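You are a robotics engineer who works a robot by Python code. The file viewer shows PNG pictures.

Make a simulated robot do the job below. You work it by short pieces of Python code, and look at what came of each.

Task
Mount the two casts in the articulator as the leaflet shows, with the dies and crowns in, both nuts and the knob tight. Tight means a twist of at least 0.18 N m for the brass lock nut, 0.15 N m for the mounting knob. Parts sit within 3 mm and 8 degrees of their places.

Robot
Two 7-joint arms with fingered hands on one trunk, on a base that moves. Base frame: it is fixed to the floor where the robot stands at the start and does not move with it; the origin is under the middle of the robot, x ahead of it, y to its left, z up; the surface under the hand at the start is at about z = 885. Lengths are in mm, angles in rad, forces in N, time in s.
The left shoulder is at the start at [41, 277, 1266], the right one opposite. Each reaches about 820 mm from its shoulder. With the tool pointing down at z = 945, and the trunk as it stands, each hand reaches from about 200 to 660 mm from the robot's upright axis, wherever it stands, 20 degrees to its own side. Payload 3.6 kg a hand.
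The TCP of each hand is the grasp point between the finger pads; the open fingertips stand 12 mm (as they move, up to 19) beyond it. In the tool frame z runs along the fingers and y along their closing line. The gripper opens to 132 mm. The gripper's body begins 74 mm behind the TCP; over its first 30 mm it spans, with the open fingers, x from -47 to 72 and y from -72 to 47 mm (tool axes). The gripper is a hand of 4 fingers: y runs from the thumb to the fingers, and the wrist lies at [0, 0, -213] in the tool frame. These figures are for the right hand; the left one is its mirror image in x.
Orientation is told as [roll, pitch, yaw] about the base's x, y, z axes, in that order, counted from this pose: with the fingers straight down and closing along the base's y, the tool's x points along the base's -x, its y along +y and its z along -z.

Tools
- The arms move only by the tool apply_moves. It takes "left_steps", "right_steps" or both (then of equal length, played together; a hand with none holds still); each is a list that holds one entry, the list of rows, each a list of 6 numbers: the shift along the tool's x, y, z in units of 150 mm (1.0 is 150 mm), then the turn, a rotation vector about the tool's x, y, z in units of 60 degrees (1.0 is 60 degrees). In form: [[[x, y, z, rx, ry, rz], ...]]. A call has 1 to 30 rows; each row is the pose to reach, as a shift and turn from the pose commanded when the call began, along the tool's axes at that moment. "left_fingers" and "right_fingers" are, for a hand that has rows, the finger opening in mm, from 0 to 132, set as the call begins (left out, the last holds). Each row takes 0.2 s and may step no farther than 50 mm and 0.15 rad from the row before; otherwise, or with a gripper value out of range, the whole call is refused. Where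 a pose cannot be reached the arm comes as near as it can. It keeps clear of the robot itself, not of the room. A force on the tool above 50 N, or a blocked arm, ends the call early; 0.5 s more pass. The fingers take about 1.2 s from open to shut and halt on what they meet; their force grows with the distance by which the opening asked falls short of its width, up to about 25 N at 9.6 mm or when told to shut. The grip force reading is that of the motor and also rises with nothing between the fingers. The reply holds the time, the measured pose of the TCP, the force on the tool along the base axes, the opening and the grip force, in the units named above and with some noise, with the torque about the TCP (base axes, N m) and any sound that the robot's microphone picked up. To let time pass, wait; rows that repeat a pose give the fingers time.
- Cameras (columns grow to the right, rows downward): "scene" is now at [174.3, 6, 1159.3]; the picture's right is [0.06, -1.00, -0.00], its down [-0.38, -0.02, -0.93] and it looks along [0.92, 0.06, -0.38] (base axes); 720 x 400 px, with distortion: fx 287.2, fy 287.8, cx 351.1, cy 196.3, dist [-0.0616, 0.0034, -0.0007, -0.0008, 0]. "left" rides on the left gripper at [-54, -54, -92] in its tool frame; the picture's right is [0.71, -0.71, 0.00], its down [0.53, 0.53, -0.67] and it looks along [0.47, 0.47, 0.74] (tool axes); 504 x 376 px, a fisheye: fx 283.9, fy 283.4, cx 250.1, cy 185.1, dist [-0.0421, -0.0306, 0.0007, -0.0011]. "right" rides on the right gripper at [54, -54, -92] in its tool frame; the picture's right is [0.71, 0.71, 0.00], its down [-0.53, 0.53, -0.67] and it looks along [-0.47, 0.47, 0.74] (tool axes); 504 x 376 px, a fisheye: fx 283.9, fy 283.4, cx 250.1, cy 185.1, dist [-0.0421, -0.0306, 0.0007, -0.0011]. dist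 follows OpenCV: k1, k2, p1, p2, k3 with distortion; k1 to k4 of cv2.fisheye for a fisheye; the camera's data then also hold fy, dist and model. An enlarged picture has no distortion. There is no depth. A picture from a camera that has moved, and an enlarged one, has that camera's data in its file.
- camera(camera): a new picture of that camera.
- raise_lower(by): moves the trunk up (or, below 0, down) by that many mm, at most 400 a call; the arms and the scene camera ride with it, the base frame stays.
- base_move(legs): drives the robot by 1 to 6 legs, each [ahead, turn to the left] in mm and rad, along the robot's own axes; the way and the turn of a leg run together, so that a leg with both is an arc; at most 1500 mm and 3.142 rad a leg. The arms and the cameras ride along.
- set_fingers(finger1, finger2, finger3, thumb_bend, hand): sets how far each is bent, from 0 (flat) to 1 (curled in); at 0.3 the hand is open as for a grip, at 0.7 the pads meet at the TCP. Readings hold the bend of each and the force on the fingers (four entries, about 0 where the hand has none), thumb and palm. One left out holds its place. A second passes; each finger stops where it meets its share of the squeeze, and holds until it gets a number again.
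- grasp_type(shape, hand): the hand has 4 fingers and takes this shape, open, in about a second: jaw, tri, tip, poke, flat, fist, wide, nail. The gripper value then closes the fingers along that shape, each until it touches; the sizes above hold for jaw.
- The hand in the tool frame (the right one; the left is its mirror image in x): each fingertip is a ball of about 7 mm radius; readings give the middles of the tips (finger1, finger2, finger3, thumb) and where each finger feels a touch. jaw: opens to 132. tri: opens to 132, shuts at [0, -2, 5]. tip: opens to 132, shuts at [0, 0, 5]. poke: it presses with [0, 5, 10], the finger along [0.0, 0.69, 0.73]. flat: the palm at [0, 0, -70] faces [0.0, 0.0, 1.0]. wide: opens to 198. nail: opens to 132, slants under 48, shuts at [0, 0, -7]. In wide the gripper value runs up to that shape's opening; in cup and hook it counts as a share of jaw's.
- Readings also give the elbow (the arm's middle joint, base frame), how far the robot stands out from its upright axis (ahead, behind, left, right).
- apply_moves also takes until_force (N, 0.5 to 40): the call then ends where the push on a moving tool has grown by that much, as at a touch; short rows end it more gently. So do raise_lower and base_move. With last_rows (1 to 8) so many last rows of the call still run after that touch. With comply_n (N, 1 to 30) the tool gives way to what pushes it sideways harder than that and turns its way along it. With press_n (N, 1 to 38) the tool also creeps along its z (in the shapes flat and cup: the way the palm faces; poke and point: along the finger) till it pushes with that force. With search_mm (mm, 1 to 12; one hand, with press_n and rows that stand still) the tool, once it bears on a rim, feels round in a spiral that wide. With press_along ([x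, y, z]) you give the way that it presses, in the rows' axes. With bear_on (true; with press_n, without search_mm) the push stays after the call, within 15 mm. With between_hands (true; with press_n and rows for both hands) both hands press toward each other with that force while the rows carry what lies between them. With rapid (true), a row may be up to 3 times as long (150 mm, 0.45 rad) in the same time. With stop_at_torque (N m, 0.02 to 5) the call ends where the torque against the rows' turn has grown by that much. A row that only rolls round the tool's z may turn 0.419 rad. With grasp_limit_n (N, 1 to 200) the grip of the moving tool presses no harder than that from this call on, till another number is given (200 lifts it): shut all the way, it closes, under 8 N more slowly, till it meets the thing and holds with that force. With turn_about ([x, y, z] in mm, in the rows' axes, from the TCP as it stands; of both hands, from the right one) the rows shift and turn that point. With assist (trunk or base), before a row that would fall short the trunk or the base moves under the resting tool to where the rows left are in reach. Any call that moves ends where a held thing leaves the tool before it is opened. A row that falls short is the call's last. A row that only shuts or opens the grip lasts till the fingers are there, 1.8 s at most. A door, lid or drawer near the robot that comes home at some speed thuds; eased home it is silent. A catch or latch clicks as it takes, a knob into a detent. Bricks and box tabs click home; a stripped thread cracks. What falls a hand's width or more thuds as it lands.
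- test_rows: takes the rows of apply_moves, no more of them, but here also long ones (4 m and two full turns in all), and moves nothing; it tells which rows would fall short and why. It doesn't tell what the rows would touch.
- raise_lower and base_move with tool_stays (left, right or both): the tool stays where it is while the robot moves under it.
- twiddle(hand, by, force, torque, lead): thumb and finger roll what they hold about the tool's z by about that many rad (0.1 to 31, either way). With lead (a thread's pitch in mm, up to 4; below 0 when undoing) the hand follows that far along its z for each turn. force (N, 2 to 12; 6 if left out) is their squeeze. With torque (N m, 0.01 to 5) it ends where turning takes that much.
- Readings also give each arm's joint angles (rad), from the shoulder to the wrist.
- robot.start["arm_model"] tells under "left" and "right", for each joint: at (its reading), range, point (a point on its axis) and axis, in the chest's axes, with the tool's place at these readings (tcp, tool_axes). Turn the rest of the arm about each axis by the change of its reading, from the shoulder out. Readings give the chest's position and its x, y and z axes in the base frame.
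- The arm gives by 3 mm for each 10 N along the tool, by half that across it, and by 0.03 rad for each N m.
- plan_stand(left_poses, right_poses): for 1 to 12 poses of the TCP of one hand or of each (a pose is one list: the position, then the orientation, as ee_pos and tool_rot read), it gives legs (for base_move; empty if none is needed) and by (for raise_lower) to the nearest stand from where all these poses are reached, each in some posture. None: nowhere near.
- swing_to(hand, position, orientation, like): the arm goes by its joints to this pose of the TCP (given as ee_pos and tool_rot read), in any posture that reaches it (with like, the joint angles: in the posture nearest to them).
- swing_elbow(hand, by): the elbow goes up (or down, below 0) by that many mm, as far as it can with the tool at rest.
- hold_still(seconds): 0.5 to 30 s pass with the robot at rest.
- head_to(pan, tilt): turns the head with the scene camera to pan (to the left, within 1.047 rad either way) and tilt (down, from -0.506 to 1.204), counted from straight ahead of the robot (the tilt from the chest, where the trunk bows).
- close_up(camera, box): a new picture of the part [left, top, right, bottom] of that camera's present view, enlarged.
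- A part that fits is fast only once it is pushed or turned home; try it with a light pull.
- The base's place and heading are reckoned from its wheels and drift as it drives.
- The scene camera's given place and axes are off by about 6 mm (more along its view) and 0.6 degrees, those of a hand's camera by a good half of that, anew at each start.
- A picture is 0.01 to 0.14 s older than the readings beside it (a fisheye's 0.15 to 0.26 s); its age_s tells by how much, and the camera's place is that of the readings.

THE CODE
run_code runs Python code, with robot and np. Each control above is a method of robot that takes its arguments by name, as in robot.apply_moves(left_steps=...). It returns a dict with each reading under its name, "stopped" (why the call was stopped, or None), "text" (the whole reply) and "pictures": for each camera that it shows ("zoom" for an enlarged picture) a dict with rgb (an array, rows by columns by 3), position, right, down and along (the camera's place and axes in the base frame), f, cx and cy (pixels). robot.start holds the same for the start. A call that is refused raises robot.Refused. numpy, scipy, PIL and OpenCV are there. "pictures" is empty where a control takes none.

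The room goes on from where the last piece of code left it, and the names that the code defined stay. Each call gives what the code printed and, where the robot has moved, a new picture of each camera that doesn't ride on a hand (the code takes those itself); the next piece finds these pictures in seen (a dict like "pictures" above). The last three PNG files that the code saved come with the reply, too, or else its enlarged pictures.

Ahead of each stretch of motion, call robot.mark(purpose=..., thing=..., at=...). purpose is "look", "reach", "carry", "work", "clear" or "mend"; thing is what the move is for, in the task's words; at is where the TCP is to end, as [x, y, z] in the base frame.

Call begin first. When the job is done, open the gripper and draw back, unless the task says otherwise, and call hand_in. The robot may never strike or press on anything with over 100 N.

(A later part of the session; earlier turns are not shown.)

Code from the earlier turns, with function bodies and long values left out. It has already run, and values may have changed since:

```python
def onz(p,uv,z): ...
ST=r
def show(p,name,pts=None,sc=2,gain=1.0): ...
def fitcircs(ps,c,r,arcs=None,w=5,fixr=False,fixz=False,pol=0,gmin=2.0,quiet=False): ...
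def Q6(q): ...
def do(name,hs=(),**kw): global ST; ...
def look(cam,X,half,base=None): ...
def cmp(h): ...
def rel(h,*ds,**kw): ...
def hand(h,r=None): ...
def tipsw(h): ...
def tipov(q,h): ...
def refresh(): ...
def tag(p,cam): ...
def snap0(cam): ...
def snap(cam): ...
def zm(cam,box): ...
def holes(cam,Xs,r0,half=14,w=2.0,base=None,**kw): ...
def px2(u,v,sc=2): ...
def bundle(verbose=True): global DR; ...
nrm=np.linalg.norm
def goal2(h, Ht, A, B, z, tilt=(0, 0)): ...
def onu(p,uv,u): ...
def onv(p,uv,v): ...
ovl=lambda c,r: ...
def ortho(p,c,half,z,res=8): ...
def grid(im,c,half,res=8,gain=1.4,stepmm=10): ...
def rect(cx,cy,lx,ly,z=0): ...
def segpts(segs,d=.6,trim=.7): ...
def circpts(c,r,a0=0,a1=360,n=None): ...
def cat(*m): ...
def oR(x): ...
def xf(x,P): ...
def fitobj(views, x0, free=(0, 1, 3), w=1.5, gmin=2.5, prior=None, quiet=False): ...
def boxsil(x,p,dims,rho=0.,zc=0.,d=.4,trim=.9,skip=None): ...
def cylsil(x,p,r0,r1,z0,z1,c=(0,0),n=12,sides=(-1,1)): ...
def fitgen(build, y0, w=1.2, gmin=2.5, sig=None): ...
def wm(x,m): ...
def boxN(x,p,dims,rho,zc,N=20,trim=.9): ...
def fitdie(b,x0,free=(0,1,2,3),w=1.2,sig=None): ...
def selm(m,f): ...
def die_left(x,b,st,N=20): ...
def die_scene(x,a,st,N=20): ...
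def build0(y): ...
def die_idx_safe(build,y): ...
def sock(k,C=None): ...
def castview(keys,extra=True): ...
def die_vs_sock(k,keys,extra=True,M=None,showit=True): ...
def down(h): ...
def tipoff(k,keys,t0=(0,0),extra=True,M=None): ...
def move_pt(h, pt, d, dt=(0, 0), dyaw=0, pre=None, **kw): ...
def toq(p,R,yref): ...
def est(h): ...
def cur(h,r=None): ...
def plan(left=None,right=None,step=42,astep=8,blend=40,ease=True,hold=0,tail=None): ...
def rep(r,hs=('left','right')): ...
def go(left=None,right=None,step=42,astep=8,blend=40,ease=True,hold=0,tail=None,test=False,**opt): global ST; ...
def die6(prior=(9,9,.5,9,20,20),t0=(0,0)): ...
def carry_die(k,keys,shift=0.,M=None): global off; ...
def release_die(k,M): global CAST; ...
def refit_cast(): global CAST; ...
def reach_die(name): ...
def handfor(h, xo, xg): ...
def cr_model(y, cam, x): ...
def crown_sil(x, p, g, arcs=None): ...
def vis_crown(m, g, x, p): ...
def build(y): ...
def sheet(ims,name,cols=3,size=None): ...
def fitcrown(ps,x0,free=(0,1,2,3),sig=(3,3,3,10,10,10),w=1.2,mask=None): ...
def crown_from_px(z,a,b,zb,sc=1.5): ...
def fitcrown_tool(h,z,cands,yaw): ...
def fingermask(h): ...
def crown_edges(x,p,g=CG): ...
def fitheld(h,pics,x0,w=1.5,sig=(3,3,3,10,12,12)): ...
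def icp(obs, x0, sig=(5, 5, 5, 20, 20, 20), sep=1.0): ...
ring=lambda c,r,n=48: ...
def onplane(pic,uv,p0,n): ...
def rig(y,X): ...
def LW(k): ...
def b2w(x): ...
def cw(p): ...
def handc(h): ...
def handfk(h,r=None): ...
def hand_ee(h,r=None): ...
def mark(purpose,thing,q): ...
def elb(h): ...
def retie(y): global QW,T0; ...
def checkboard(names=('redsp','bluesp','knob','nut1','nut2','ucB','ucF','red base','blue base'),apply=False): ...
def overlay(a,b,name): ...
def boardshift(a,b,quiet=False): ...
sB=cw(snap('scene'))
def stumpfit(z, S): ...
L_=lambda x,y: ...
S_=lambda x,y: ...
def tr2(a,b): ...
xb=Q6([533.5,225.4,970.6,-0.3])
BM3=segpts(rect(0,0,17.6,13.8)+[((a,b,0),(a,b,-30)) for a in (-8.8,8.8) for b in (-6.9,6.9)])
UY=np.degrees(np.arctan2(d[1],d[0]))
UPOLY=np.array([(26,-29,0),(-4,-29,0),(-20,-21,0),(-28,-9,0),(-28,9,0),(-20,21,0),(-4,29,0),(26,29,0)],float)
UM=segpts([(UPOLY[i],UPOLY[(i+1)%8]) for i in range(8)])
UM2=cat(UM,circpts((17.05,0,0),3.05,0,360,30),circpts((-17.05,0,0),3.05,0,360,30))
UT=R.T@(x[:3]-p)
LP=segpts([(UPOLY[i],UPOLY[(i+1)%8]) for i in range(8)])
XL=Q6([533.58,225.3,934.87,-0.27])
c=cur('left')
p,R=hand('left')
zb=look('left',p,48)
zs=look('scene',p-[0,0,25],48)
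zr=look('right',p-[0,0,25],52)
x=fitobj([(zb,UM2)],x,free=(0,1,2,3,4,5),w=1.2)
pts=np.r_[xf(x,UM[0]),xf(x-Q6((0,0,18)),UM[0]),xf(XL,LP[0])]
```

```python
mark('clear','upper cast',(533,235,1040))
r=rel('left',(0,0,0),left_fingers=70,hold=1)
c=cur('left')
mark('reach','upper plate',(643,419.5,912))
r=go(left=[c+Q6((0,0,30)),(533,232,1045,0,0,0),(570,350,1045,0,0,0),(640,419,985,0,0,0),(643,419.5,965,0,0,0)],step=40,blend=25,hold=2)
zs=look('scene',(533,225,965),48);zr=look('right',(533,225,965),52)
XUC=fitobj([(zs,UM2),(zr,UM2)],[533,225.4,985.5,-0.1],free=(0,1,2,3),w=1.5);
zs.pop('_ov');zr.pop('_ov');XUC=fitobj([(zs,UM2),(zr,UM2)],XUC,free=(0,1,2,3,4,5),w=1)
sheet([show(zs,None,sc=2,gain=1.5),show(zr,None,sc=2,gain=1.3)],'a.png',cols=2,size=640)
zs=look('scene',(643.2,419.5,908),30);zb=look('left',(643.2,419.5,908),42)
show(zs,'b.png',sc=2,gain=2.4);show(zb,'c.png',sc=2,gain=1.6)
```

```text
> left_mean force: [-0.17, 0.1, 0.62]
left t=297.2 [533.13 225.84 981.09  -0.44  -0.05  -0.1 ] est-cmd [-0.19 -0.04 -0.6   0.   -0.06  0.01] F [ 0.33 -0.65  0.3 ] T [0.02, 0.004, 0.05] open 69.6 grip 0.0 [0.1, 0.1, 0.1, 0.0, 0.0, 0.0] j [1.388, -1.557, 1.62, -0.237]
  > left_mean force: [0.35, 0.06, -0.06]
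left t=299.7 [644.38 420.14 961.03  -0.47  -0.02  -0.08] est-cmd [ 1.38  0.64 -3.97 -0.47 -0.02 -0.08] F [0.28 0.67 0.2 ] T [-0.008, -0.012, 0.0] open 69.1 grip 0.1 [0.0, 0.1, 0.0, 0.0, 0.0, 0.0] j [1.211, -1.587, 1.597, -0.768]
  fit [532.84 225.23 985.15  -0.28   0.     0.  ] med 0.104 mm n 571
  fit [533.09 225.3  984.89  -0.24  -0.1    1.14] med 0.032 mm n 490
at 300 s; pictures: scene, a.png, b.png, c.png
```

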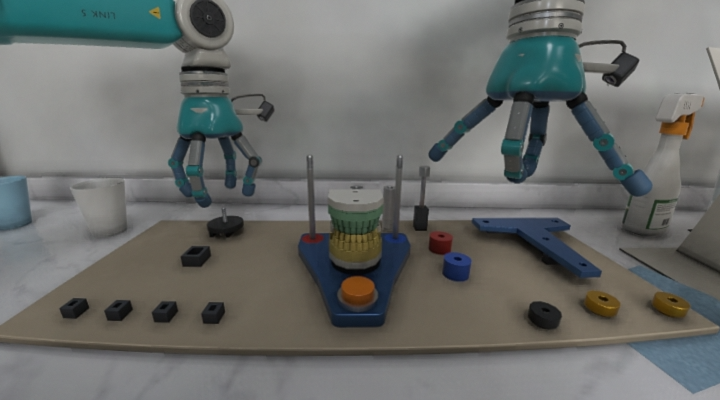

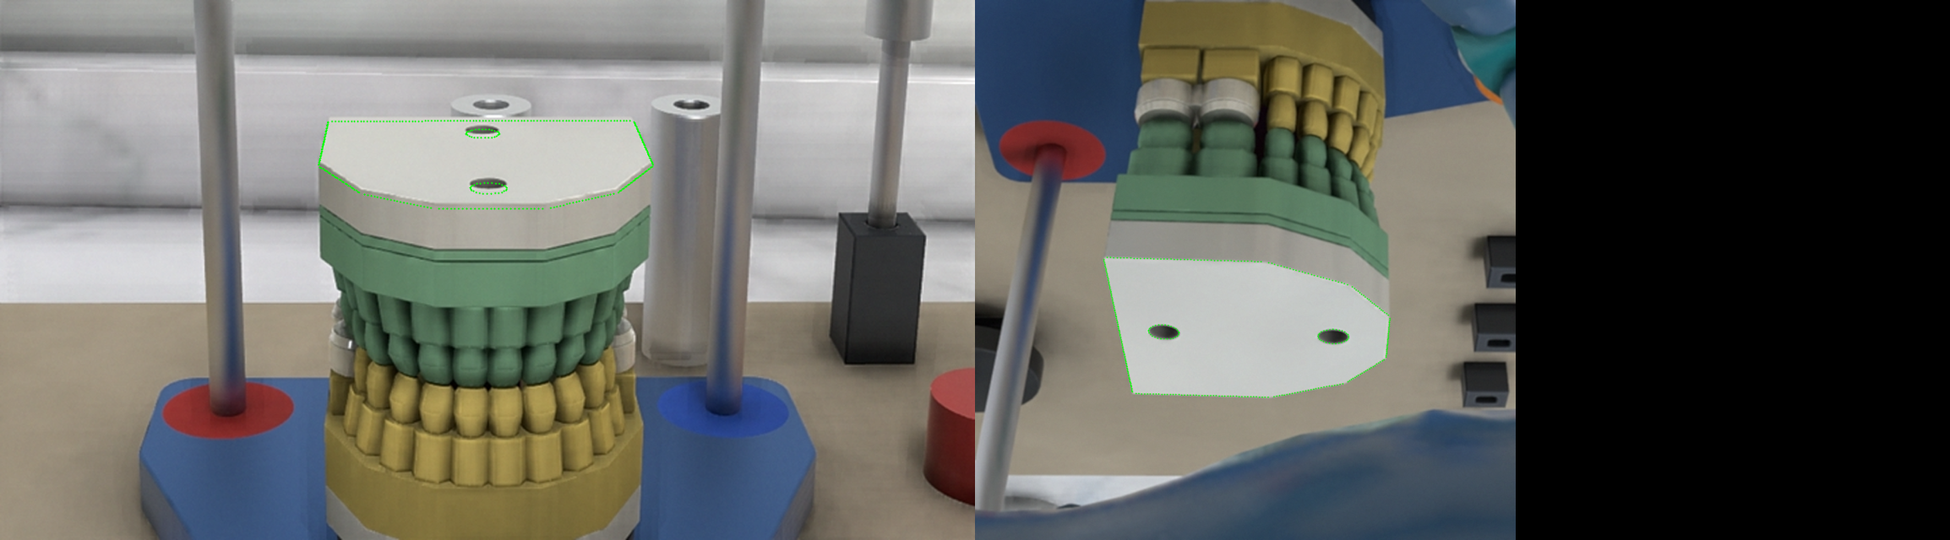

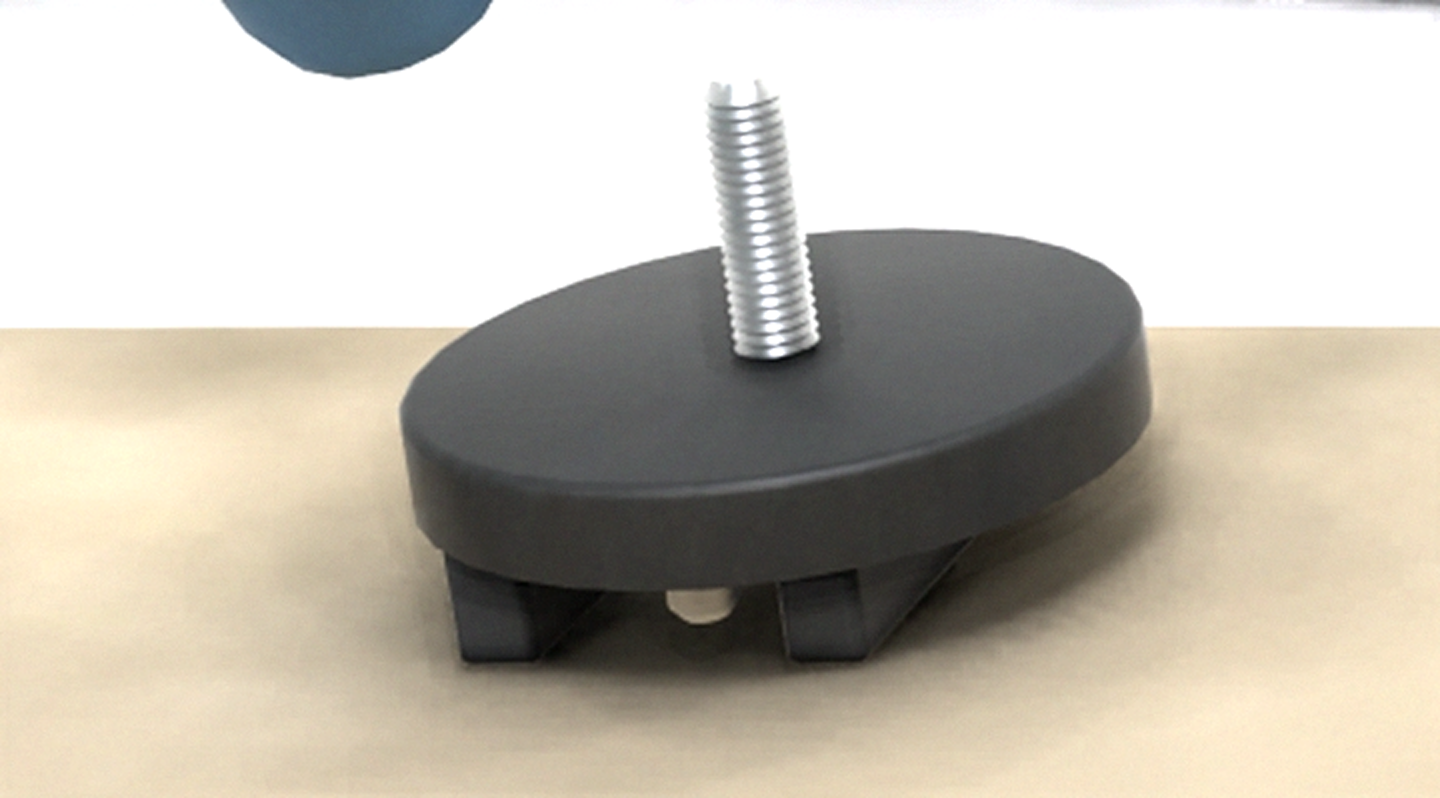

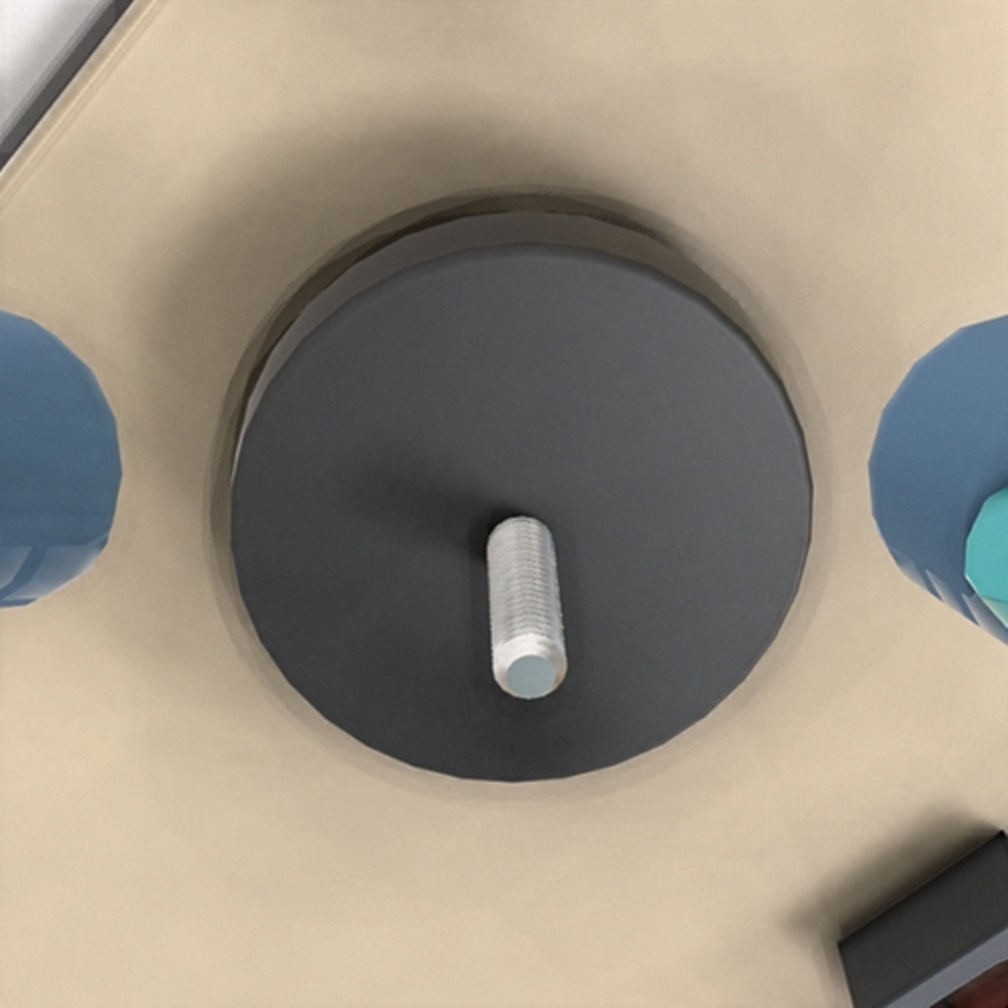

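```python
PLc=fitcircs([zb,zs],(643.2,419.5,911.0),25.8,arcs=[[(100,260)],[(100,260)]],w=8,fixz=True)
def pinfrom(pic,uv,c,r=17.05):
    o=pic['position'];d=onz(pic,uv,900.)-o;d/=nrm(d[:2]);w=(o-c[:3])[:2];b=w@d[:2];t=-b-np.sqrt(b*b-(w@w-r*r));return o+t*d
Pn=pinfrom(zs,np.array((700,598))/2,PLc);print(Pn,np.degrees(np.arctan2(*(PLc[:2]-Pn[:2])[::-1])),pinfrom(zs,np.array((700,621))/2,PLc))
q=np.array([PLc[0]-0.5,PLc[1],913.5,-45,0,0]);mark('reach','upper plate',q)
r=go(left=[q+Q6((0,0,28)),q],step=12,blend=10,left_fingers=66,hold=2)
p,R=hand('left');zb=look('left',PLc[:3],42);zs=look('scene',PLc[:3],36)
c=fitcircs([zb],PLc[:3],PLc[3],arcs=[(100,260)],w=12,fixr=True,fixz=True);print('rel',c[:3]-p,tipsw('left'))
sheet([show(zb,None,sc=2,gain=1.6),show(zs,None,sc=2,gain=2)],'a.png',cols=2,size=640)
```

```text
circle [643.08 418.2  911.  ] r 26.23 med 0.68 n 67
[626.16 416.16 898.49] 6.8627254569119245 [626.13 416.39 896.65]
  > left_mean force: [-0.15, -0.22, 0.05]
left t=302.0 [643.64 418.29 913.14 -45.15  -0.01   0.22] est-cmd [ 1.05  0.09 -0.36 -0.15 -0.01  0.22] F [-0.49 -0.1  -1.  ] T [0.014, -0.018, 0.01] open 65.6 grip 0.0 [0.1, 0.0, 0.0, 0.1, 0.0, 0.0] j [1.192, -1.623, 1.518, -1.553]
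  circle [642.95 414.47 911.  ] r 26.23 med 0.39 n 50
rel [-0.68 -3.83 -2.14] [[671.47 390.85 907.84]
 [671.41 445.65 907.53]
 [615.83 446.51 907.93]
 [616.6  391.14 907.74]]
at 302 s; pictures: scene, a.png
```

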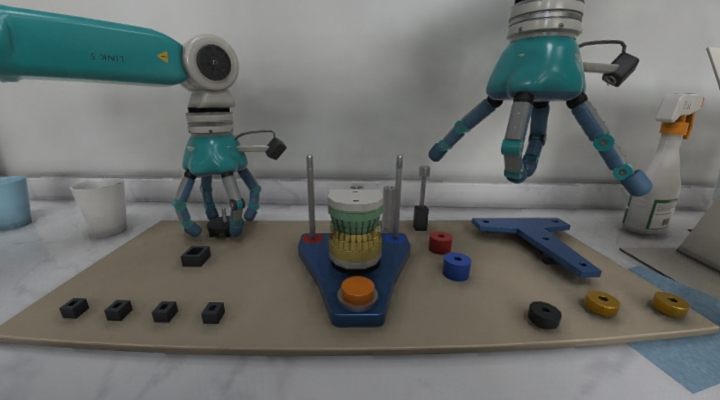

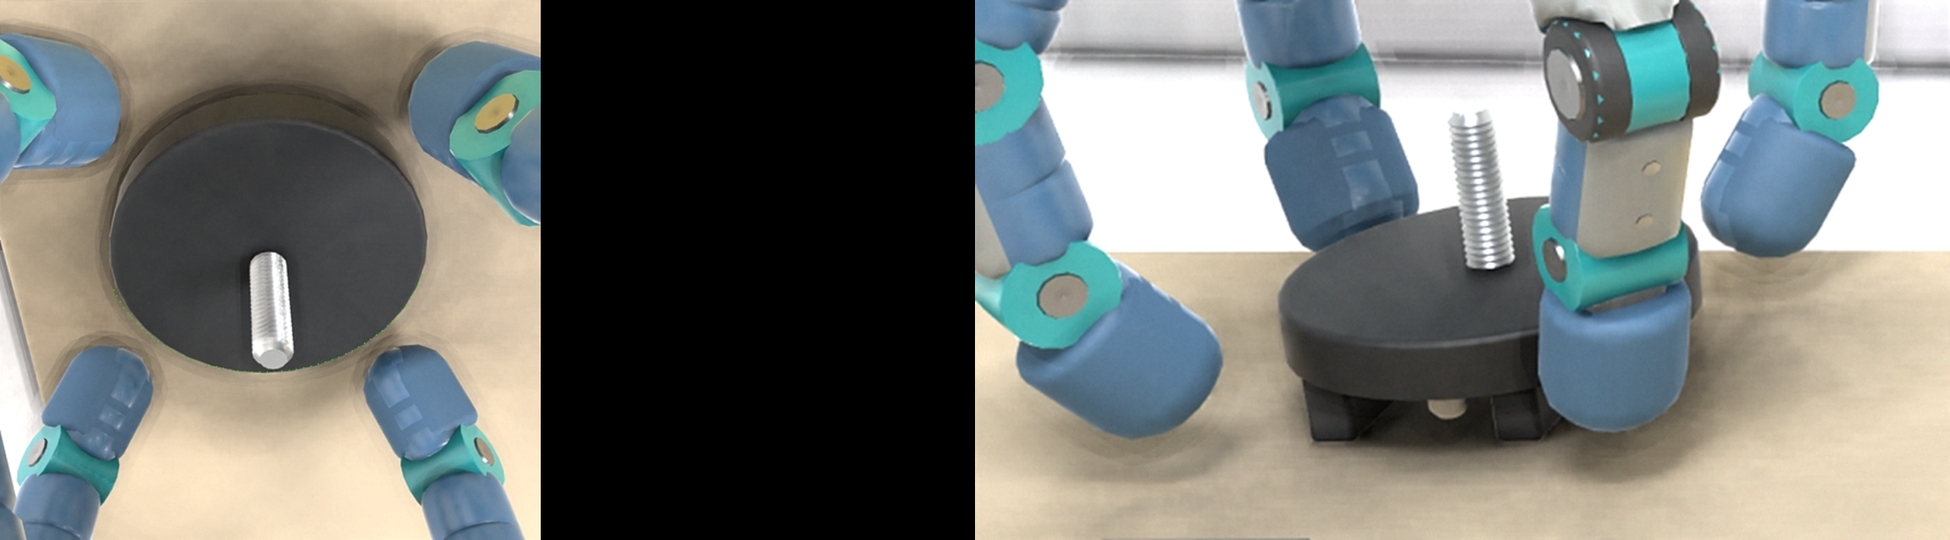

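```python
def platemodel(x,pic,hide=None):
    x=Q6(x);cam=(pic['position']-x[:3])@oR(x);a0=np.degrees(np.arctan2(cam[1],cam[0]))
    m=cat(circpts((0,0,-0.3),25.85,a0+105,a0+255,50),circpts((0,0,-7.7),25.85,a0-70,a0+70,46),cylsil(x,pic,2.95,2.95,2,18,n=20),cylsil(x,pic,26,26,-6.5,-1.5,n=6))
    return m
def handmask(h,pic,P,rad=10.5):
    T=tipsw(h);p,R=hand(h);o=pic['position'];v=P-o;L=nrm(v,axis=1);v=v/L[:,None];ok=np.ones(len(P),bool)
    for t in T:
        d=t-p;d-=R[:,2]*(d@R[:,2]);r0=nrm(d);d/=r0
        for dr,dz in ((0,0),(4,5),(9,11),(13,17),(17,24),(21,32),(24,40),(20,50),(15,60)):
            c=t+d*dr-R[:,2]*dz;tt=v@(c-o);dist=nrm(o+v*tt[:,None]-c,axis=1);ok&=~((dist<rad)&(tt-np.sqrt(np.maximum(rad**2-dist**2,0))<L+3))
    return ok
def fitplate(pics,x0,free=(0,1,2),w=2.0,h='left'):
    V=[]
    for pic in pics:
        pic.pop('_ov',None);m=platemodel(x0,pic);k=handmask(h,pic,xf(Q6(x0),m[0]));V.append((pic,(m[0][k],m[1][k])))
    return fitobj(V,x0,free=free,w=w)
x=fitplate([zb,zs],[643,416.5,911.3],w=3);x=fitplate([zb,zs],x,w=1.2);print('rel',x[:3]-p)
x1=fitplate([zb],x,w=1.2);print('rel',x1[:3]-p)
sheet([show(zb,None,sc=2,gain=1.6),show(zs,None,sc=2,gain=2)],'a.png',cols=2,size=640)
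```

```text
fit [642.62 415.32 911.01   0.     0.     0.  ] med 0.067 mm n 233
  fit [642.62 415.31 911.02   0.     0.     0.  ] med 0.064 mm n 230
rel [-1.02 -2.98 -2.12]
  fit [642.61 415.53 910.63   0.     0.     0.  ] med 0.032 mm n 134
rel [-1.02 -2.76 -2.51]
at 302 s; pictures: a.png
```

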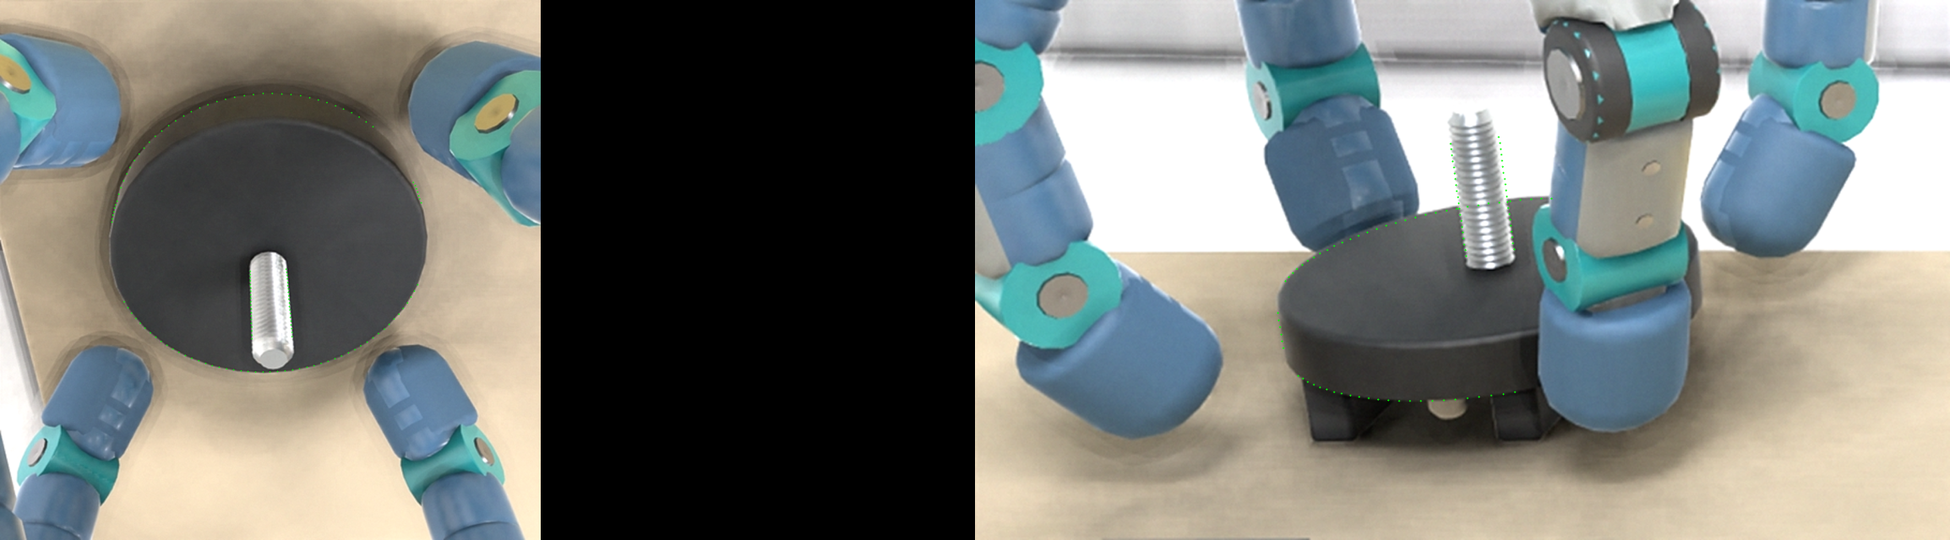

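```python
r=rel('left',(-0.9,-2.6,0.5),hold=0)
r=rel('left',(0,0,0),left_fingers=0,grasp_limit_n=10,hold=3)
print(ST['left_fingertips'],ST['left_finger forces'])
if ST['left_finger_force']<6: r=do('hold_still',('left',),seconds=0.5)
mark('carry','upper plate',(533,225.3,997))
r=rel('left',(0,0,20),(-25,-10,75),step=20,blend=12,hold=2)
print(ST['left_fingertips'],ST['left_finger forces'],ST.get('left_touch'))
p,R=hand('left');zb=look('left',p,42);zs=look('scene',p-[0,0,5],36)
x=fitplate([zb],[p[0],p[1],p[2]-2.8],w=2.5);x=fitplate([zb],x,free=(0,1,2,4,5),w=1);print('in tool',R.T@(x[:3]-p))
xs=fitplate([zs],x,free=(1,2),w=2)
show(zb,'a.png',sc=1.5,gain=1.6);show(zs,'b.png',sc=2,gain=1.8)
```

```text
left t=302.5 [642.78 415.59 912.47 -45.11   0.04   0.19] est-cmd [ 1.1  -0.01 -1.53 -0.11  0.04  0.19] F [-0.02  0.1   0.2 ] T [0.018, 0.014, -0.01] open 65.6 grip 0.0 [0.0, 0.0, 0.1, 0.1, 0.0, 0.0] j [1.196, -1.623, 1.52, -1.545]
  > left_mean force: [0.14, -0.05, -0.02]
  > left_touch: [[-25.7, -0.4, 4.9], [0.7, 25.9, 5.3], [26.4, 0.2, 5.1], [-0.2, -24.8, 4.6]]
left t=304.1 [641.97 415.04 912.57 -45.14   0.07   0.23] est-cmd [ 0.29 -0.56 -1.43 -0.14  0.07  0.23] F [-0.95 -0.9  -0.4 ] T [0.018, 0.014, -0.02] open 46.6 grip 10.0 [7.9, 8.5, 8.0, 0.0, 8.7, 0.1] j [1.196, -1.625, 1.518, -1.545]
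[[-29.0, -0.1, 5.1], [0.4, 29.9, 5.1], [30.4, 0.4, 5.5], [0.3, -29.1, 4.6]] [7.9, 8.5, 8.0, 0.0, 8.7, 0.1]
  > left_mean force: [-0.34, 0.34, -0.05]
  > left_touch: [[-24.9, 0.2, 4.7], [-0.5, 26.6, 5.1], [26.2, 0.2, 5.2], [-0.3, -24.9, 4.9]]
left t=305.8 [616.83 405.57 987.61 -45.08   0.05   0.18] est-cmd [ 0.15 -0.03 -1.39 -0.08  0.05  0.18] F [-0.02  0.61 -0.9 ] T [-0.023, 0.016, 0.0] open 46.6 grip 9.7 [7.9, 8.5, 8.0, 0.1, 8.7, 0.0] j [1.351, -1.546, 1.639, -1.433]
[[-29.0, -0.1, 5.1], [0.4, 29.9, 5.1], [30.4, 0.4, 5.5], [0.3, -29.1, 4.6]] [7.9, 8.5, 8.0, 0.1, 8.7, 0.0] [[-24.9, 0.2, 4.7], [-0.5, 26.6, 5.1], [26.2, 0.2, 5.2], [-0.3, -24.9, 4.9]]
  fit [616.8  406.13 985.53   0.     0.     0.  ] med 0.039 mm n 80
  fit [616.75 406.71 984.53   0.     1.19   0.19] med 0.032 mm n 81
in tool [0.86 0.75 3.09]
  fit [616.75 406.48 986.11   0.     1.19   0.19] med 0.069 mm n 52
at 306 s; pictures: scene, a.png, b.png
```

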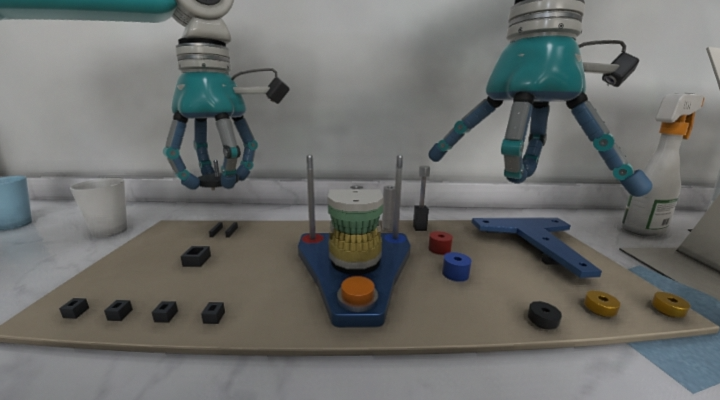

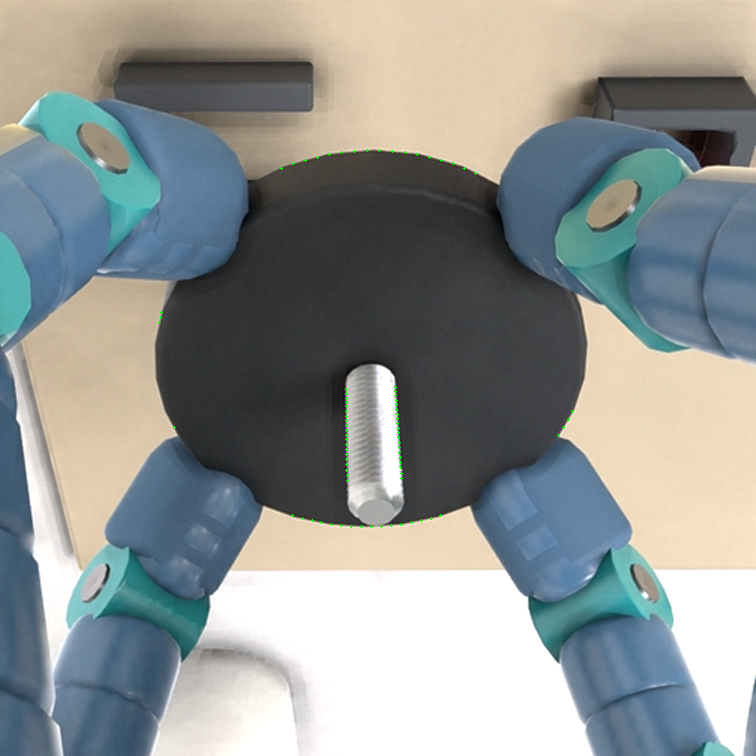

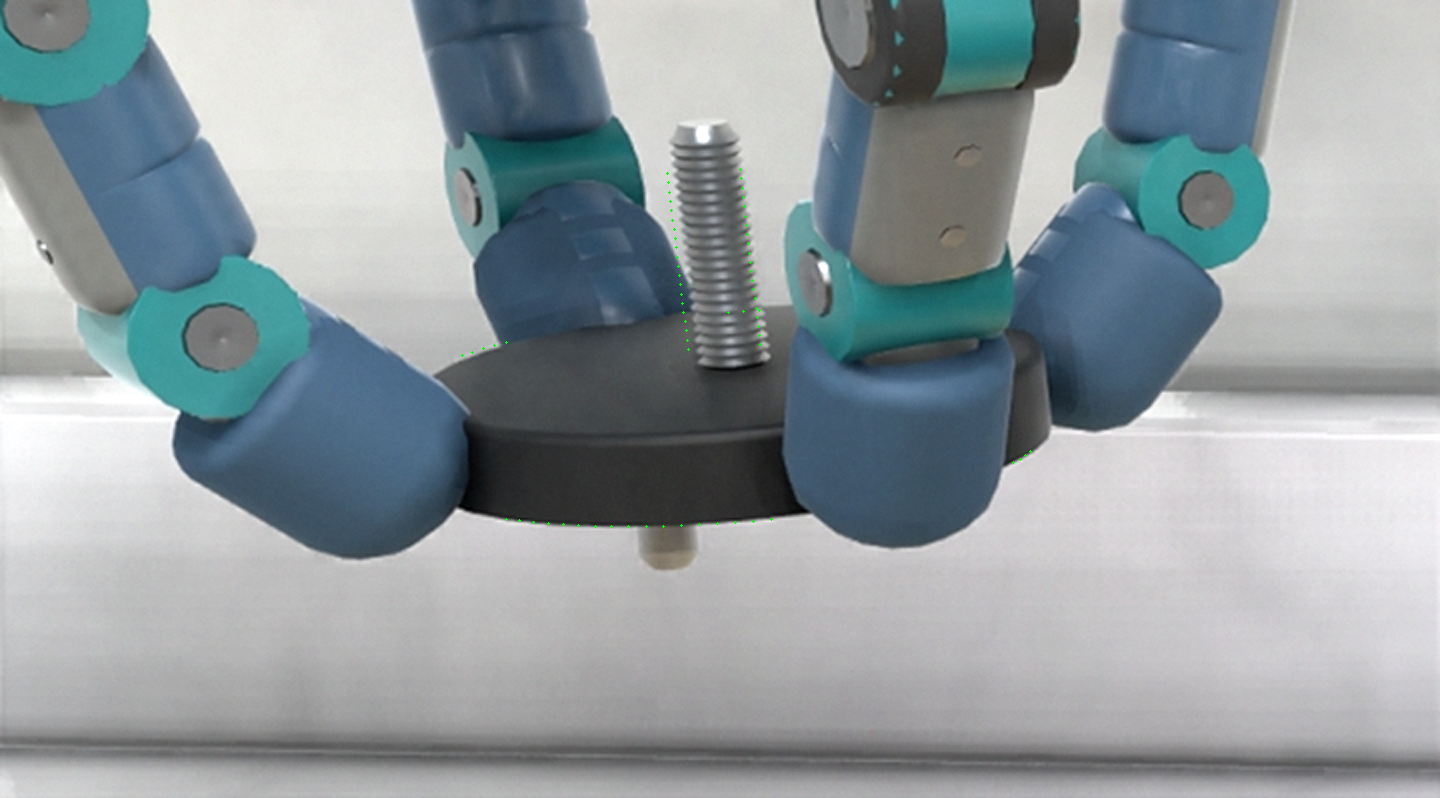

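```python
r=go(left=[(575,365,1046,-45,0,0),(533.2,250,1046,-45,0,0),(533.2,225.3,1035,-45,0,0),(533.2,225.3,1011,-45,0,0)],step=36,blend=25,hold=2)
print(ST['left_finger forces'])
p,R=hand('left');zb=look('left',p,42);zs=look('scene',(525,225,1000),26);zr=look('right',(533,225,1000),40)
x=fitplate([zb],[p[0],p[1]+.5,p[2]-2.3],w=1.5);print('in tool',R.T@(x[:3]-p))
xs=fitplate([zs,zr],x,free=(0,1,2),w=2)
hs=np.concatenate([xf(XUC,ring((a,0,0),3.05,24)) for a in (-17.05,17.05)])
show(zr,'a.png',np.r_[hs,xf(XUC,UM[0])],sc=2,gain=1.5);show(zs,'b.png',hs,sc=2,gain=1.8)
```

```text
> left_mean force: [-0.2, -0.48, -0.1]
  > left_touch: [[-25.2, 0.1, 5.2], [-0.6, 25.6, 4.3], [26.7, 0.0, 4.5], [-0.1, -25.5, 5.4]]
left t=308.1 [ 533.11  224.73 1009.6   -45.07    0.04    0.21] est-cmd [-0.09 -0.57 -1.4  -0.07  0.04  0.21] F [-0.88  0.34 -0.5 ] T [0.014, -0.018, 0.01] open 46.6 grip 10.3 [7.9, 8.5, 8.0, 0.0, 8.7, 0.0] j [1.365, -1.508, 1.656, -1.026]
[7.9, 8.5, 8.0, 0.0, 8.7, 0.0]
  fit [ 533.18  225.23 1007.48    0.      0.      0.  ] med 0.068 mm n 70
in tool [0.31 0.4  2.12]
  fit [ 534.81  224.81 1007.8     0.      0.      0.  ] med 0.092 mm n 63
at 308 s; pictures: scene, a.png, b.png
```

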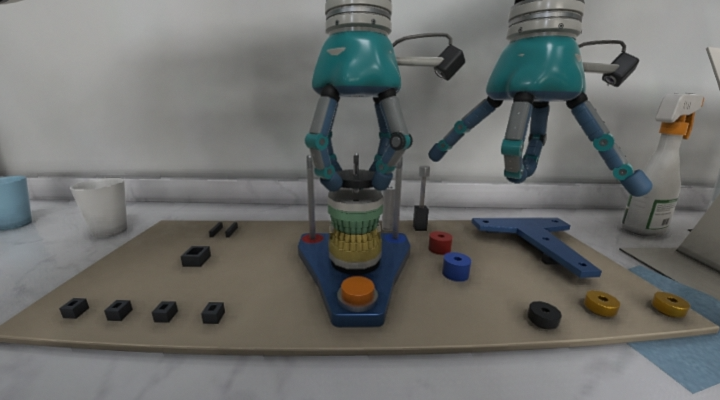

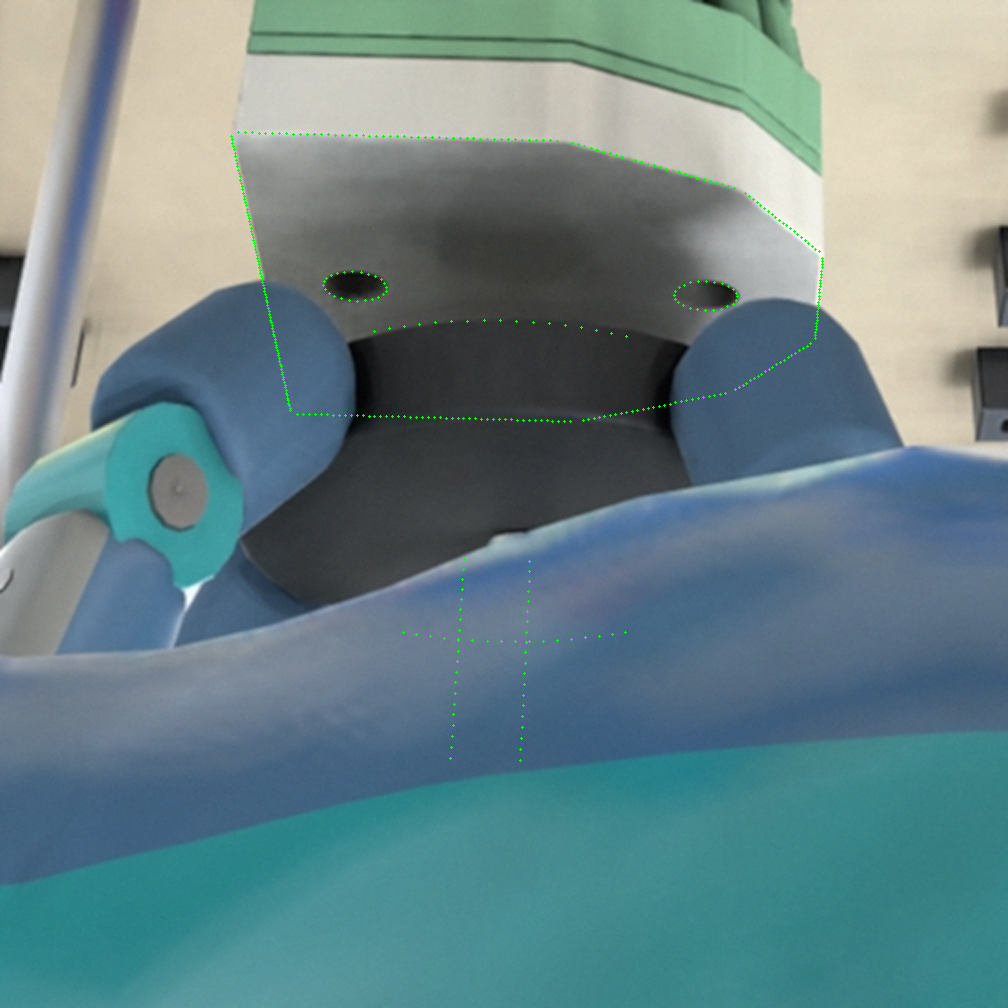

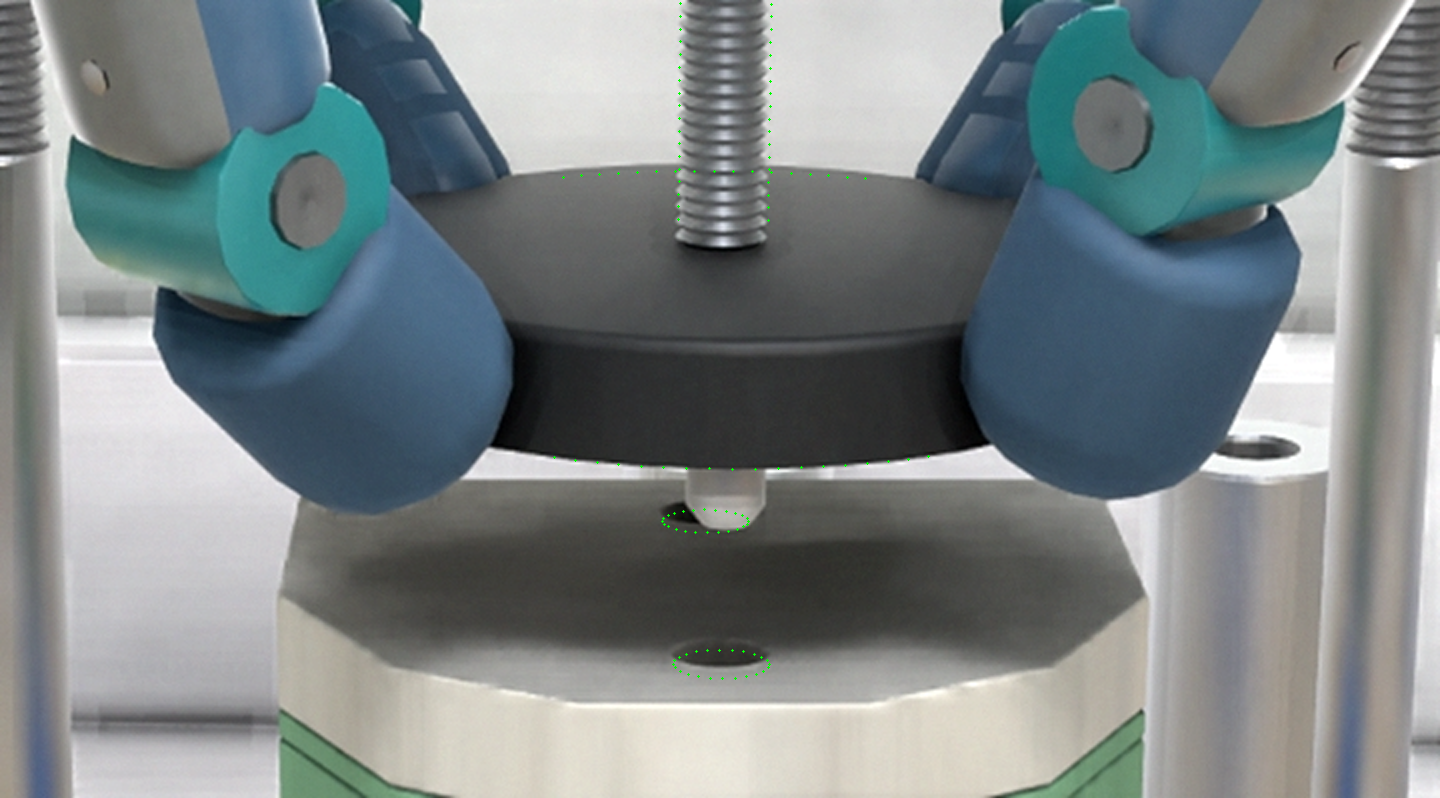

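```python
zb=look('left',(533,225,995),44)
x=fitplate([zb],x,w=1.2)
m=segpts([((26,-29,0),(-4,-29,0)),((-4,-29,0),(-20,-21,0)),((26,-29,0),(26,-29,-18)),((26,-29,-8),(-4,-29,-8)),((26,-29,-18),(-4,-29,-18)),((-4,-29,-18),(-20,-21,-18))])
k=handmask('left',zb,xf(XUC,m[0]));xc=fitobj([(zb,(m[0][k],m[1][k]))],XUC,free=(0,1),w=1.5);print('plate-cast',x[:3]-xc[:3])
show(zb,'a.png',sc=2,gain=1.4)
```

```text
fit [ 533.21  225.14 1007.54    0.      0.      0.  ] med 0.070 mm n 73
  fit [533.39 225.93 984.89  -0.24  -0.1    1.14] med 0.027 mm n 205
plate-cast [-0.18 -0.79 22.65]
at 308 s; pictures: a.png
```

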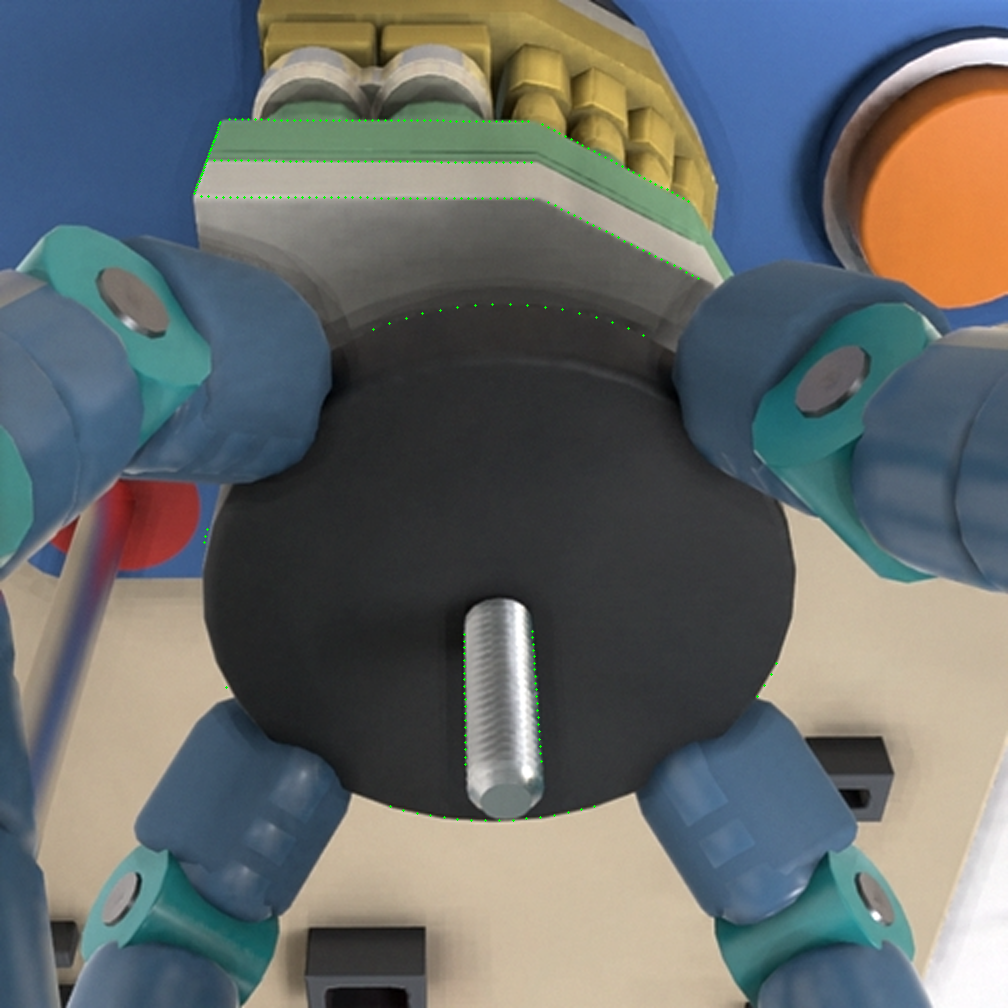

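```python
c=cur('left')
r=go(left=[c+Q6((0.15,0.35,-4)),c+Q6((0.15,0.35,-15))],step=2.4,blend=1,until_force=1.8)
print(ST['left_finger forces'])
p,R=hand('left');zs=look('scene',(525,225,995),26);zb=look('left',(533,225,992),44)
show(zs,'b.png',hs,sc=2,gain=1.8);show(zb,'a.png',sc=1.5,gain=1.4)
```

```text
STOPPED: stopped in row 8 (left hand): the force on the tool changed by as much as was asked; the commanded pose now lies on the row's line, as far along as the tool got
  > left_touch: [[-24.9, 0.4, 5.4], [0.4, 25.4, 4.7], [26.4, -0.2, 4.6], [0.0, -24.6, 4.6]]
left t=310.3 [533.38 225.09 996.66 -45.15   0.03   0.25] est-cmd [ 0.03 -0.56  0.66 -0.15  0.03  0.25] F [ 0.16  0.74 -0.7 ] T [0.0, 0.051, -0.05] open 46.6 grip 10.8 [8.5, 9.1, 8.0, 0.0, 8.7, 0.0] j [1.374, -1.522, 1.637, -1.025]
[8.5, 9.1, 8.0, 0.0, 8.7, 0.0]
at 313 s; pictures: scene, b.png, a.png
```

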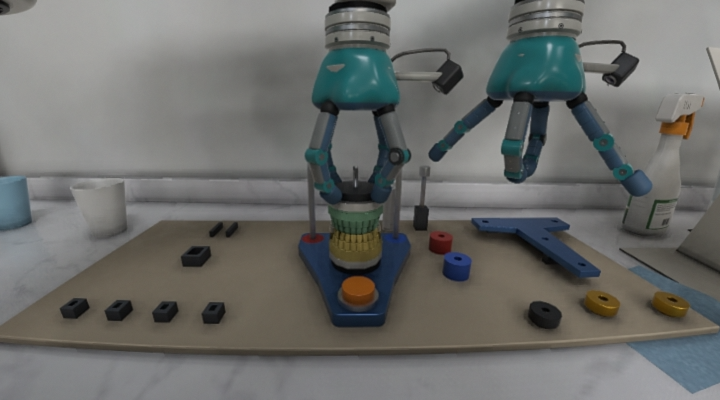

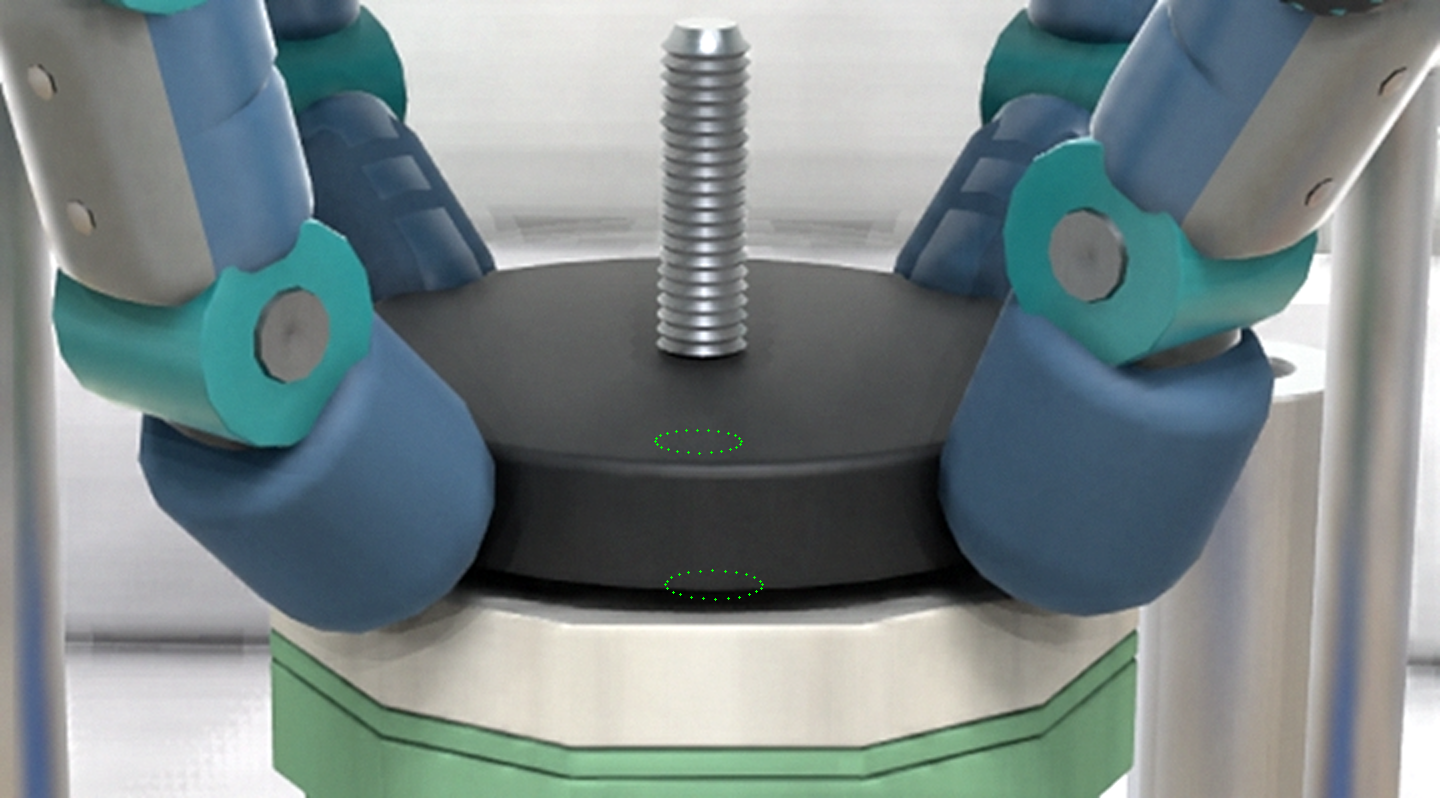

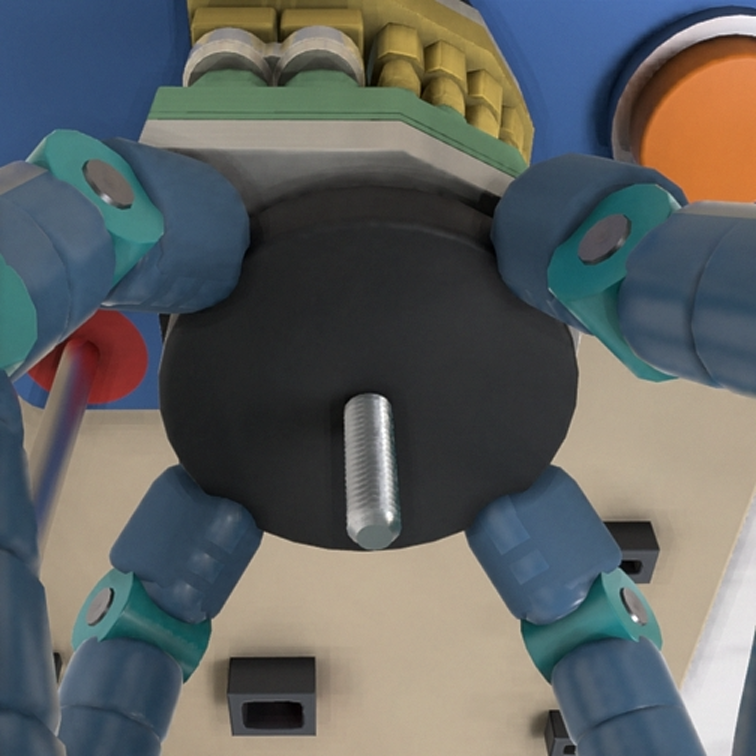

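```python
mark('clear','upper plate',(540,225,1050))
r=rel('left',(0,0,0),left_fingers=59,hold=1)
r=rel('left',(0,0,30),(8,0,52),step=30,blend=10)
y2=boardshift(sB,cw(snap('scene')))
zs=look('scene',(530,225,992),30);show(zs,'a.png',sc=2,gain=1.6)
for Ln in (0,4,7,10):
    print(Ln,end=' ');go(left=[(640,220,1045,-45,-.482*Ln,-.876*Ln),(657.3,219.7,1010,-45,-.482*Ln,-.876*Ln),(657.3,219.7,957,-45,-.482*Ln,-.876*Ln),(657.3,219.7,1000,-45,-.482*Ln,-.876*Ln),(640,250,1090,-45,-.482*Ln,-.876*Ln)],test=True)
```

```text
> left_mean force: [0.13, 0.1, 0.4]
left t=314.1 [533.63 224.91 996.48 -45.15  -0.02   0.17] est-cmd [ 0.25 -0.18 -0.18  0.   -0.06 -0.08] F [0.65 0.33 0.3 ] T [0.031, -0.004, 0.02] open 59.3 grip 0.0 [0.0, 0.0, 0.1, 0.1, 0.1, 0.0] j [1.374, -1.524, 1.635, -1.025]
left t=315.9 [ 540.87  226.6  1048.53  -45.11    0.03    0.23] est-cmd [-0.51  1.5  -0.14  0.05  0.   -0.02] F [-1.12 -0.52  0.5 ] T [0.031, -0.004, -0.01] open 59.4 grip 0.1 [0.1, 0.0, 0.0, 0.1, 0.0, 0.1] j [1.299, -1.463, 1.712, -1.07]
shift [ 0.56 -0.81 -0.  ] 8
0 rows 9 left hand would fall short: row 4, 5 (row 4: the arm would meet the robot's body; short by 19.0 mm and 0.0 rad; another posture of the arm reaches the last pose; with assist the robot looks for a place from which the rows are in reach)
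4 rows 9 every row is in reach
7 rows 9 every row is in reach
10 rows 9 every row is in reach
at 320 s; pictures: scene, a.png
```

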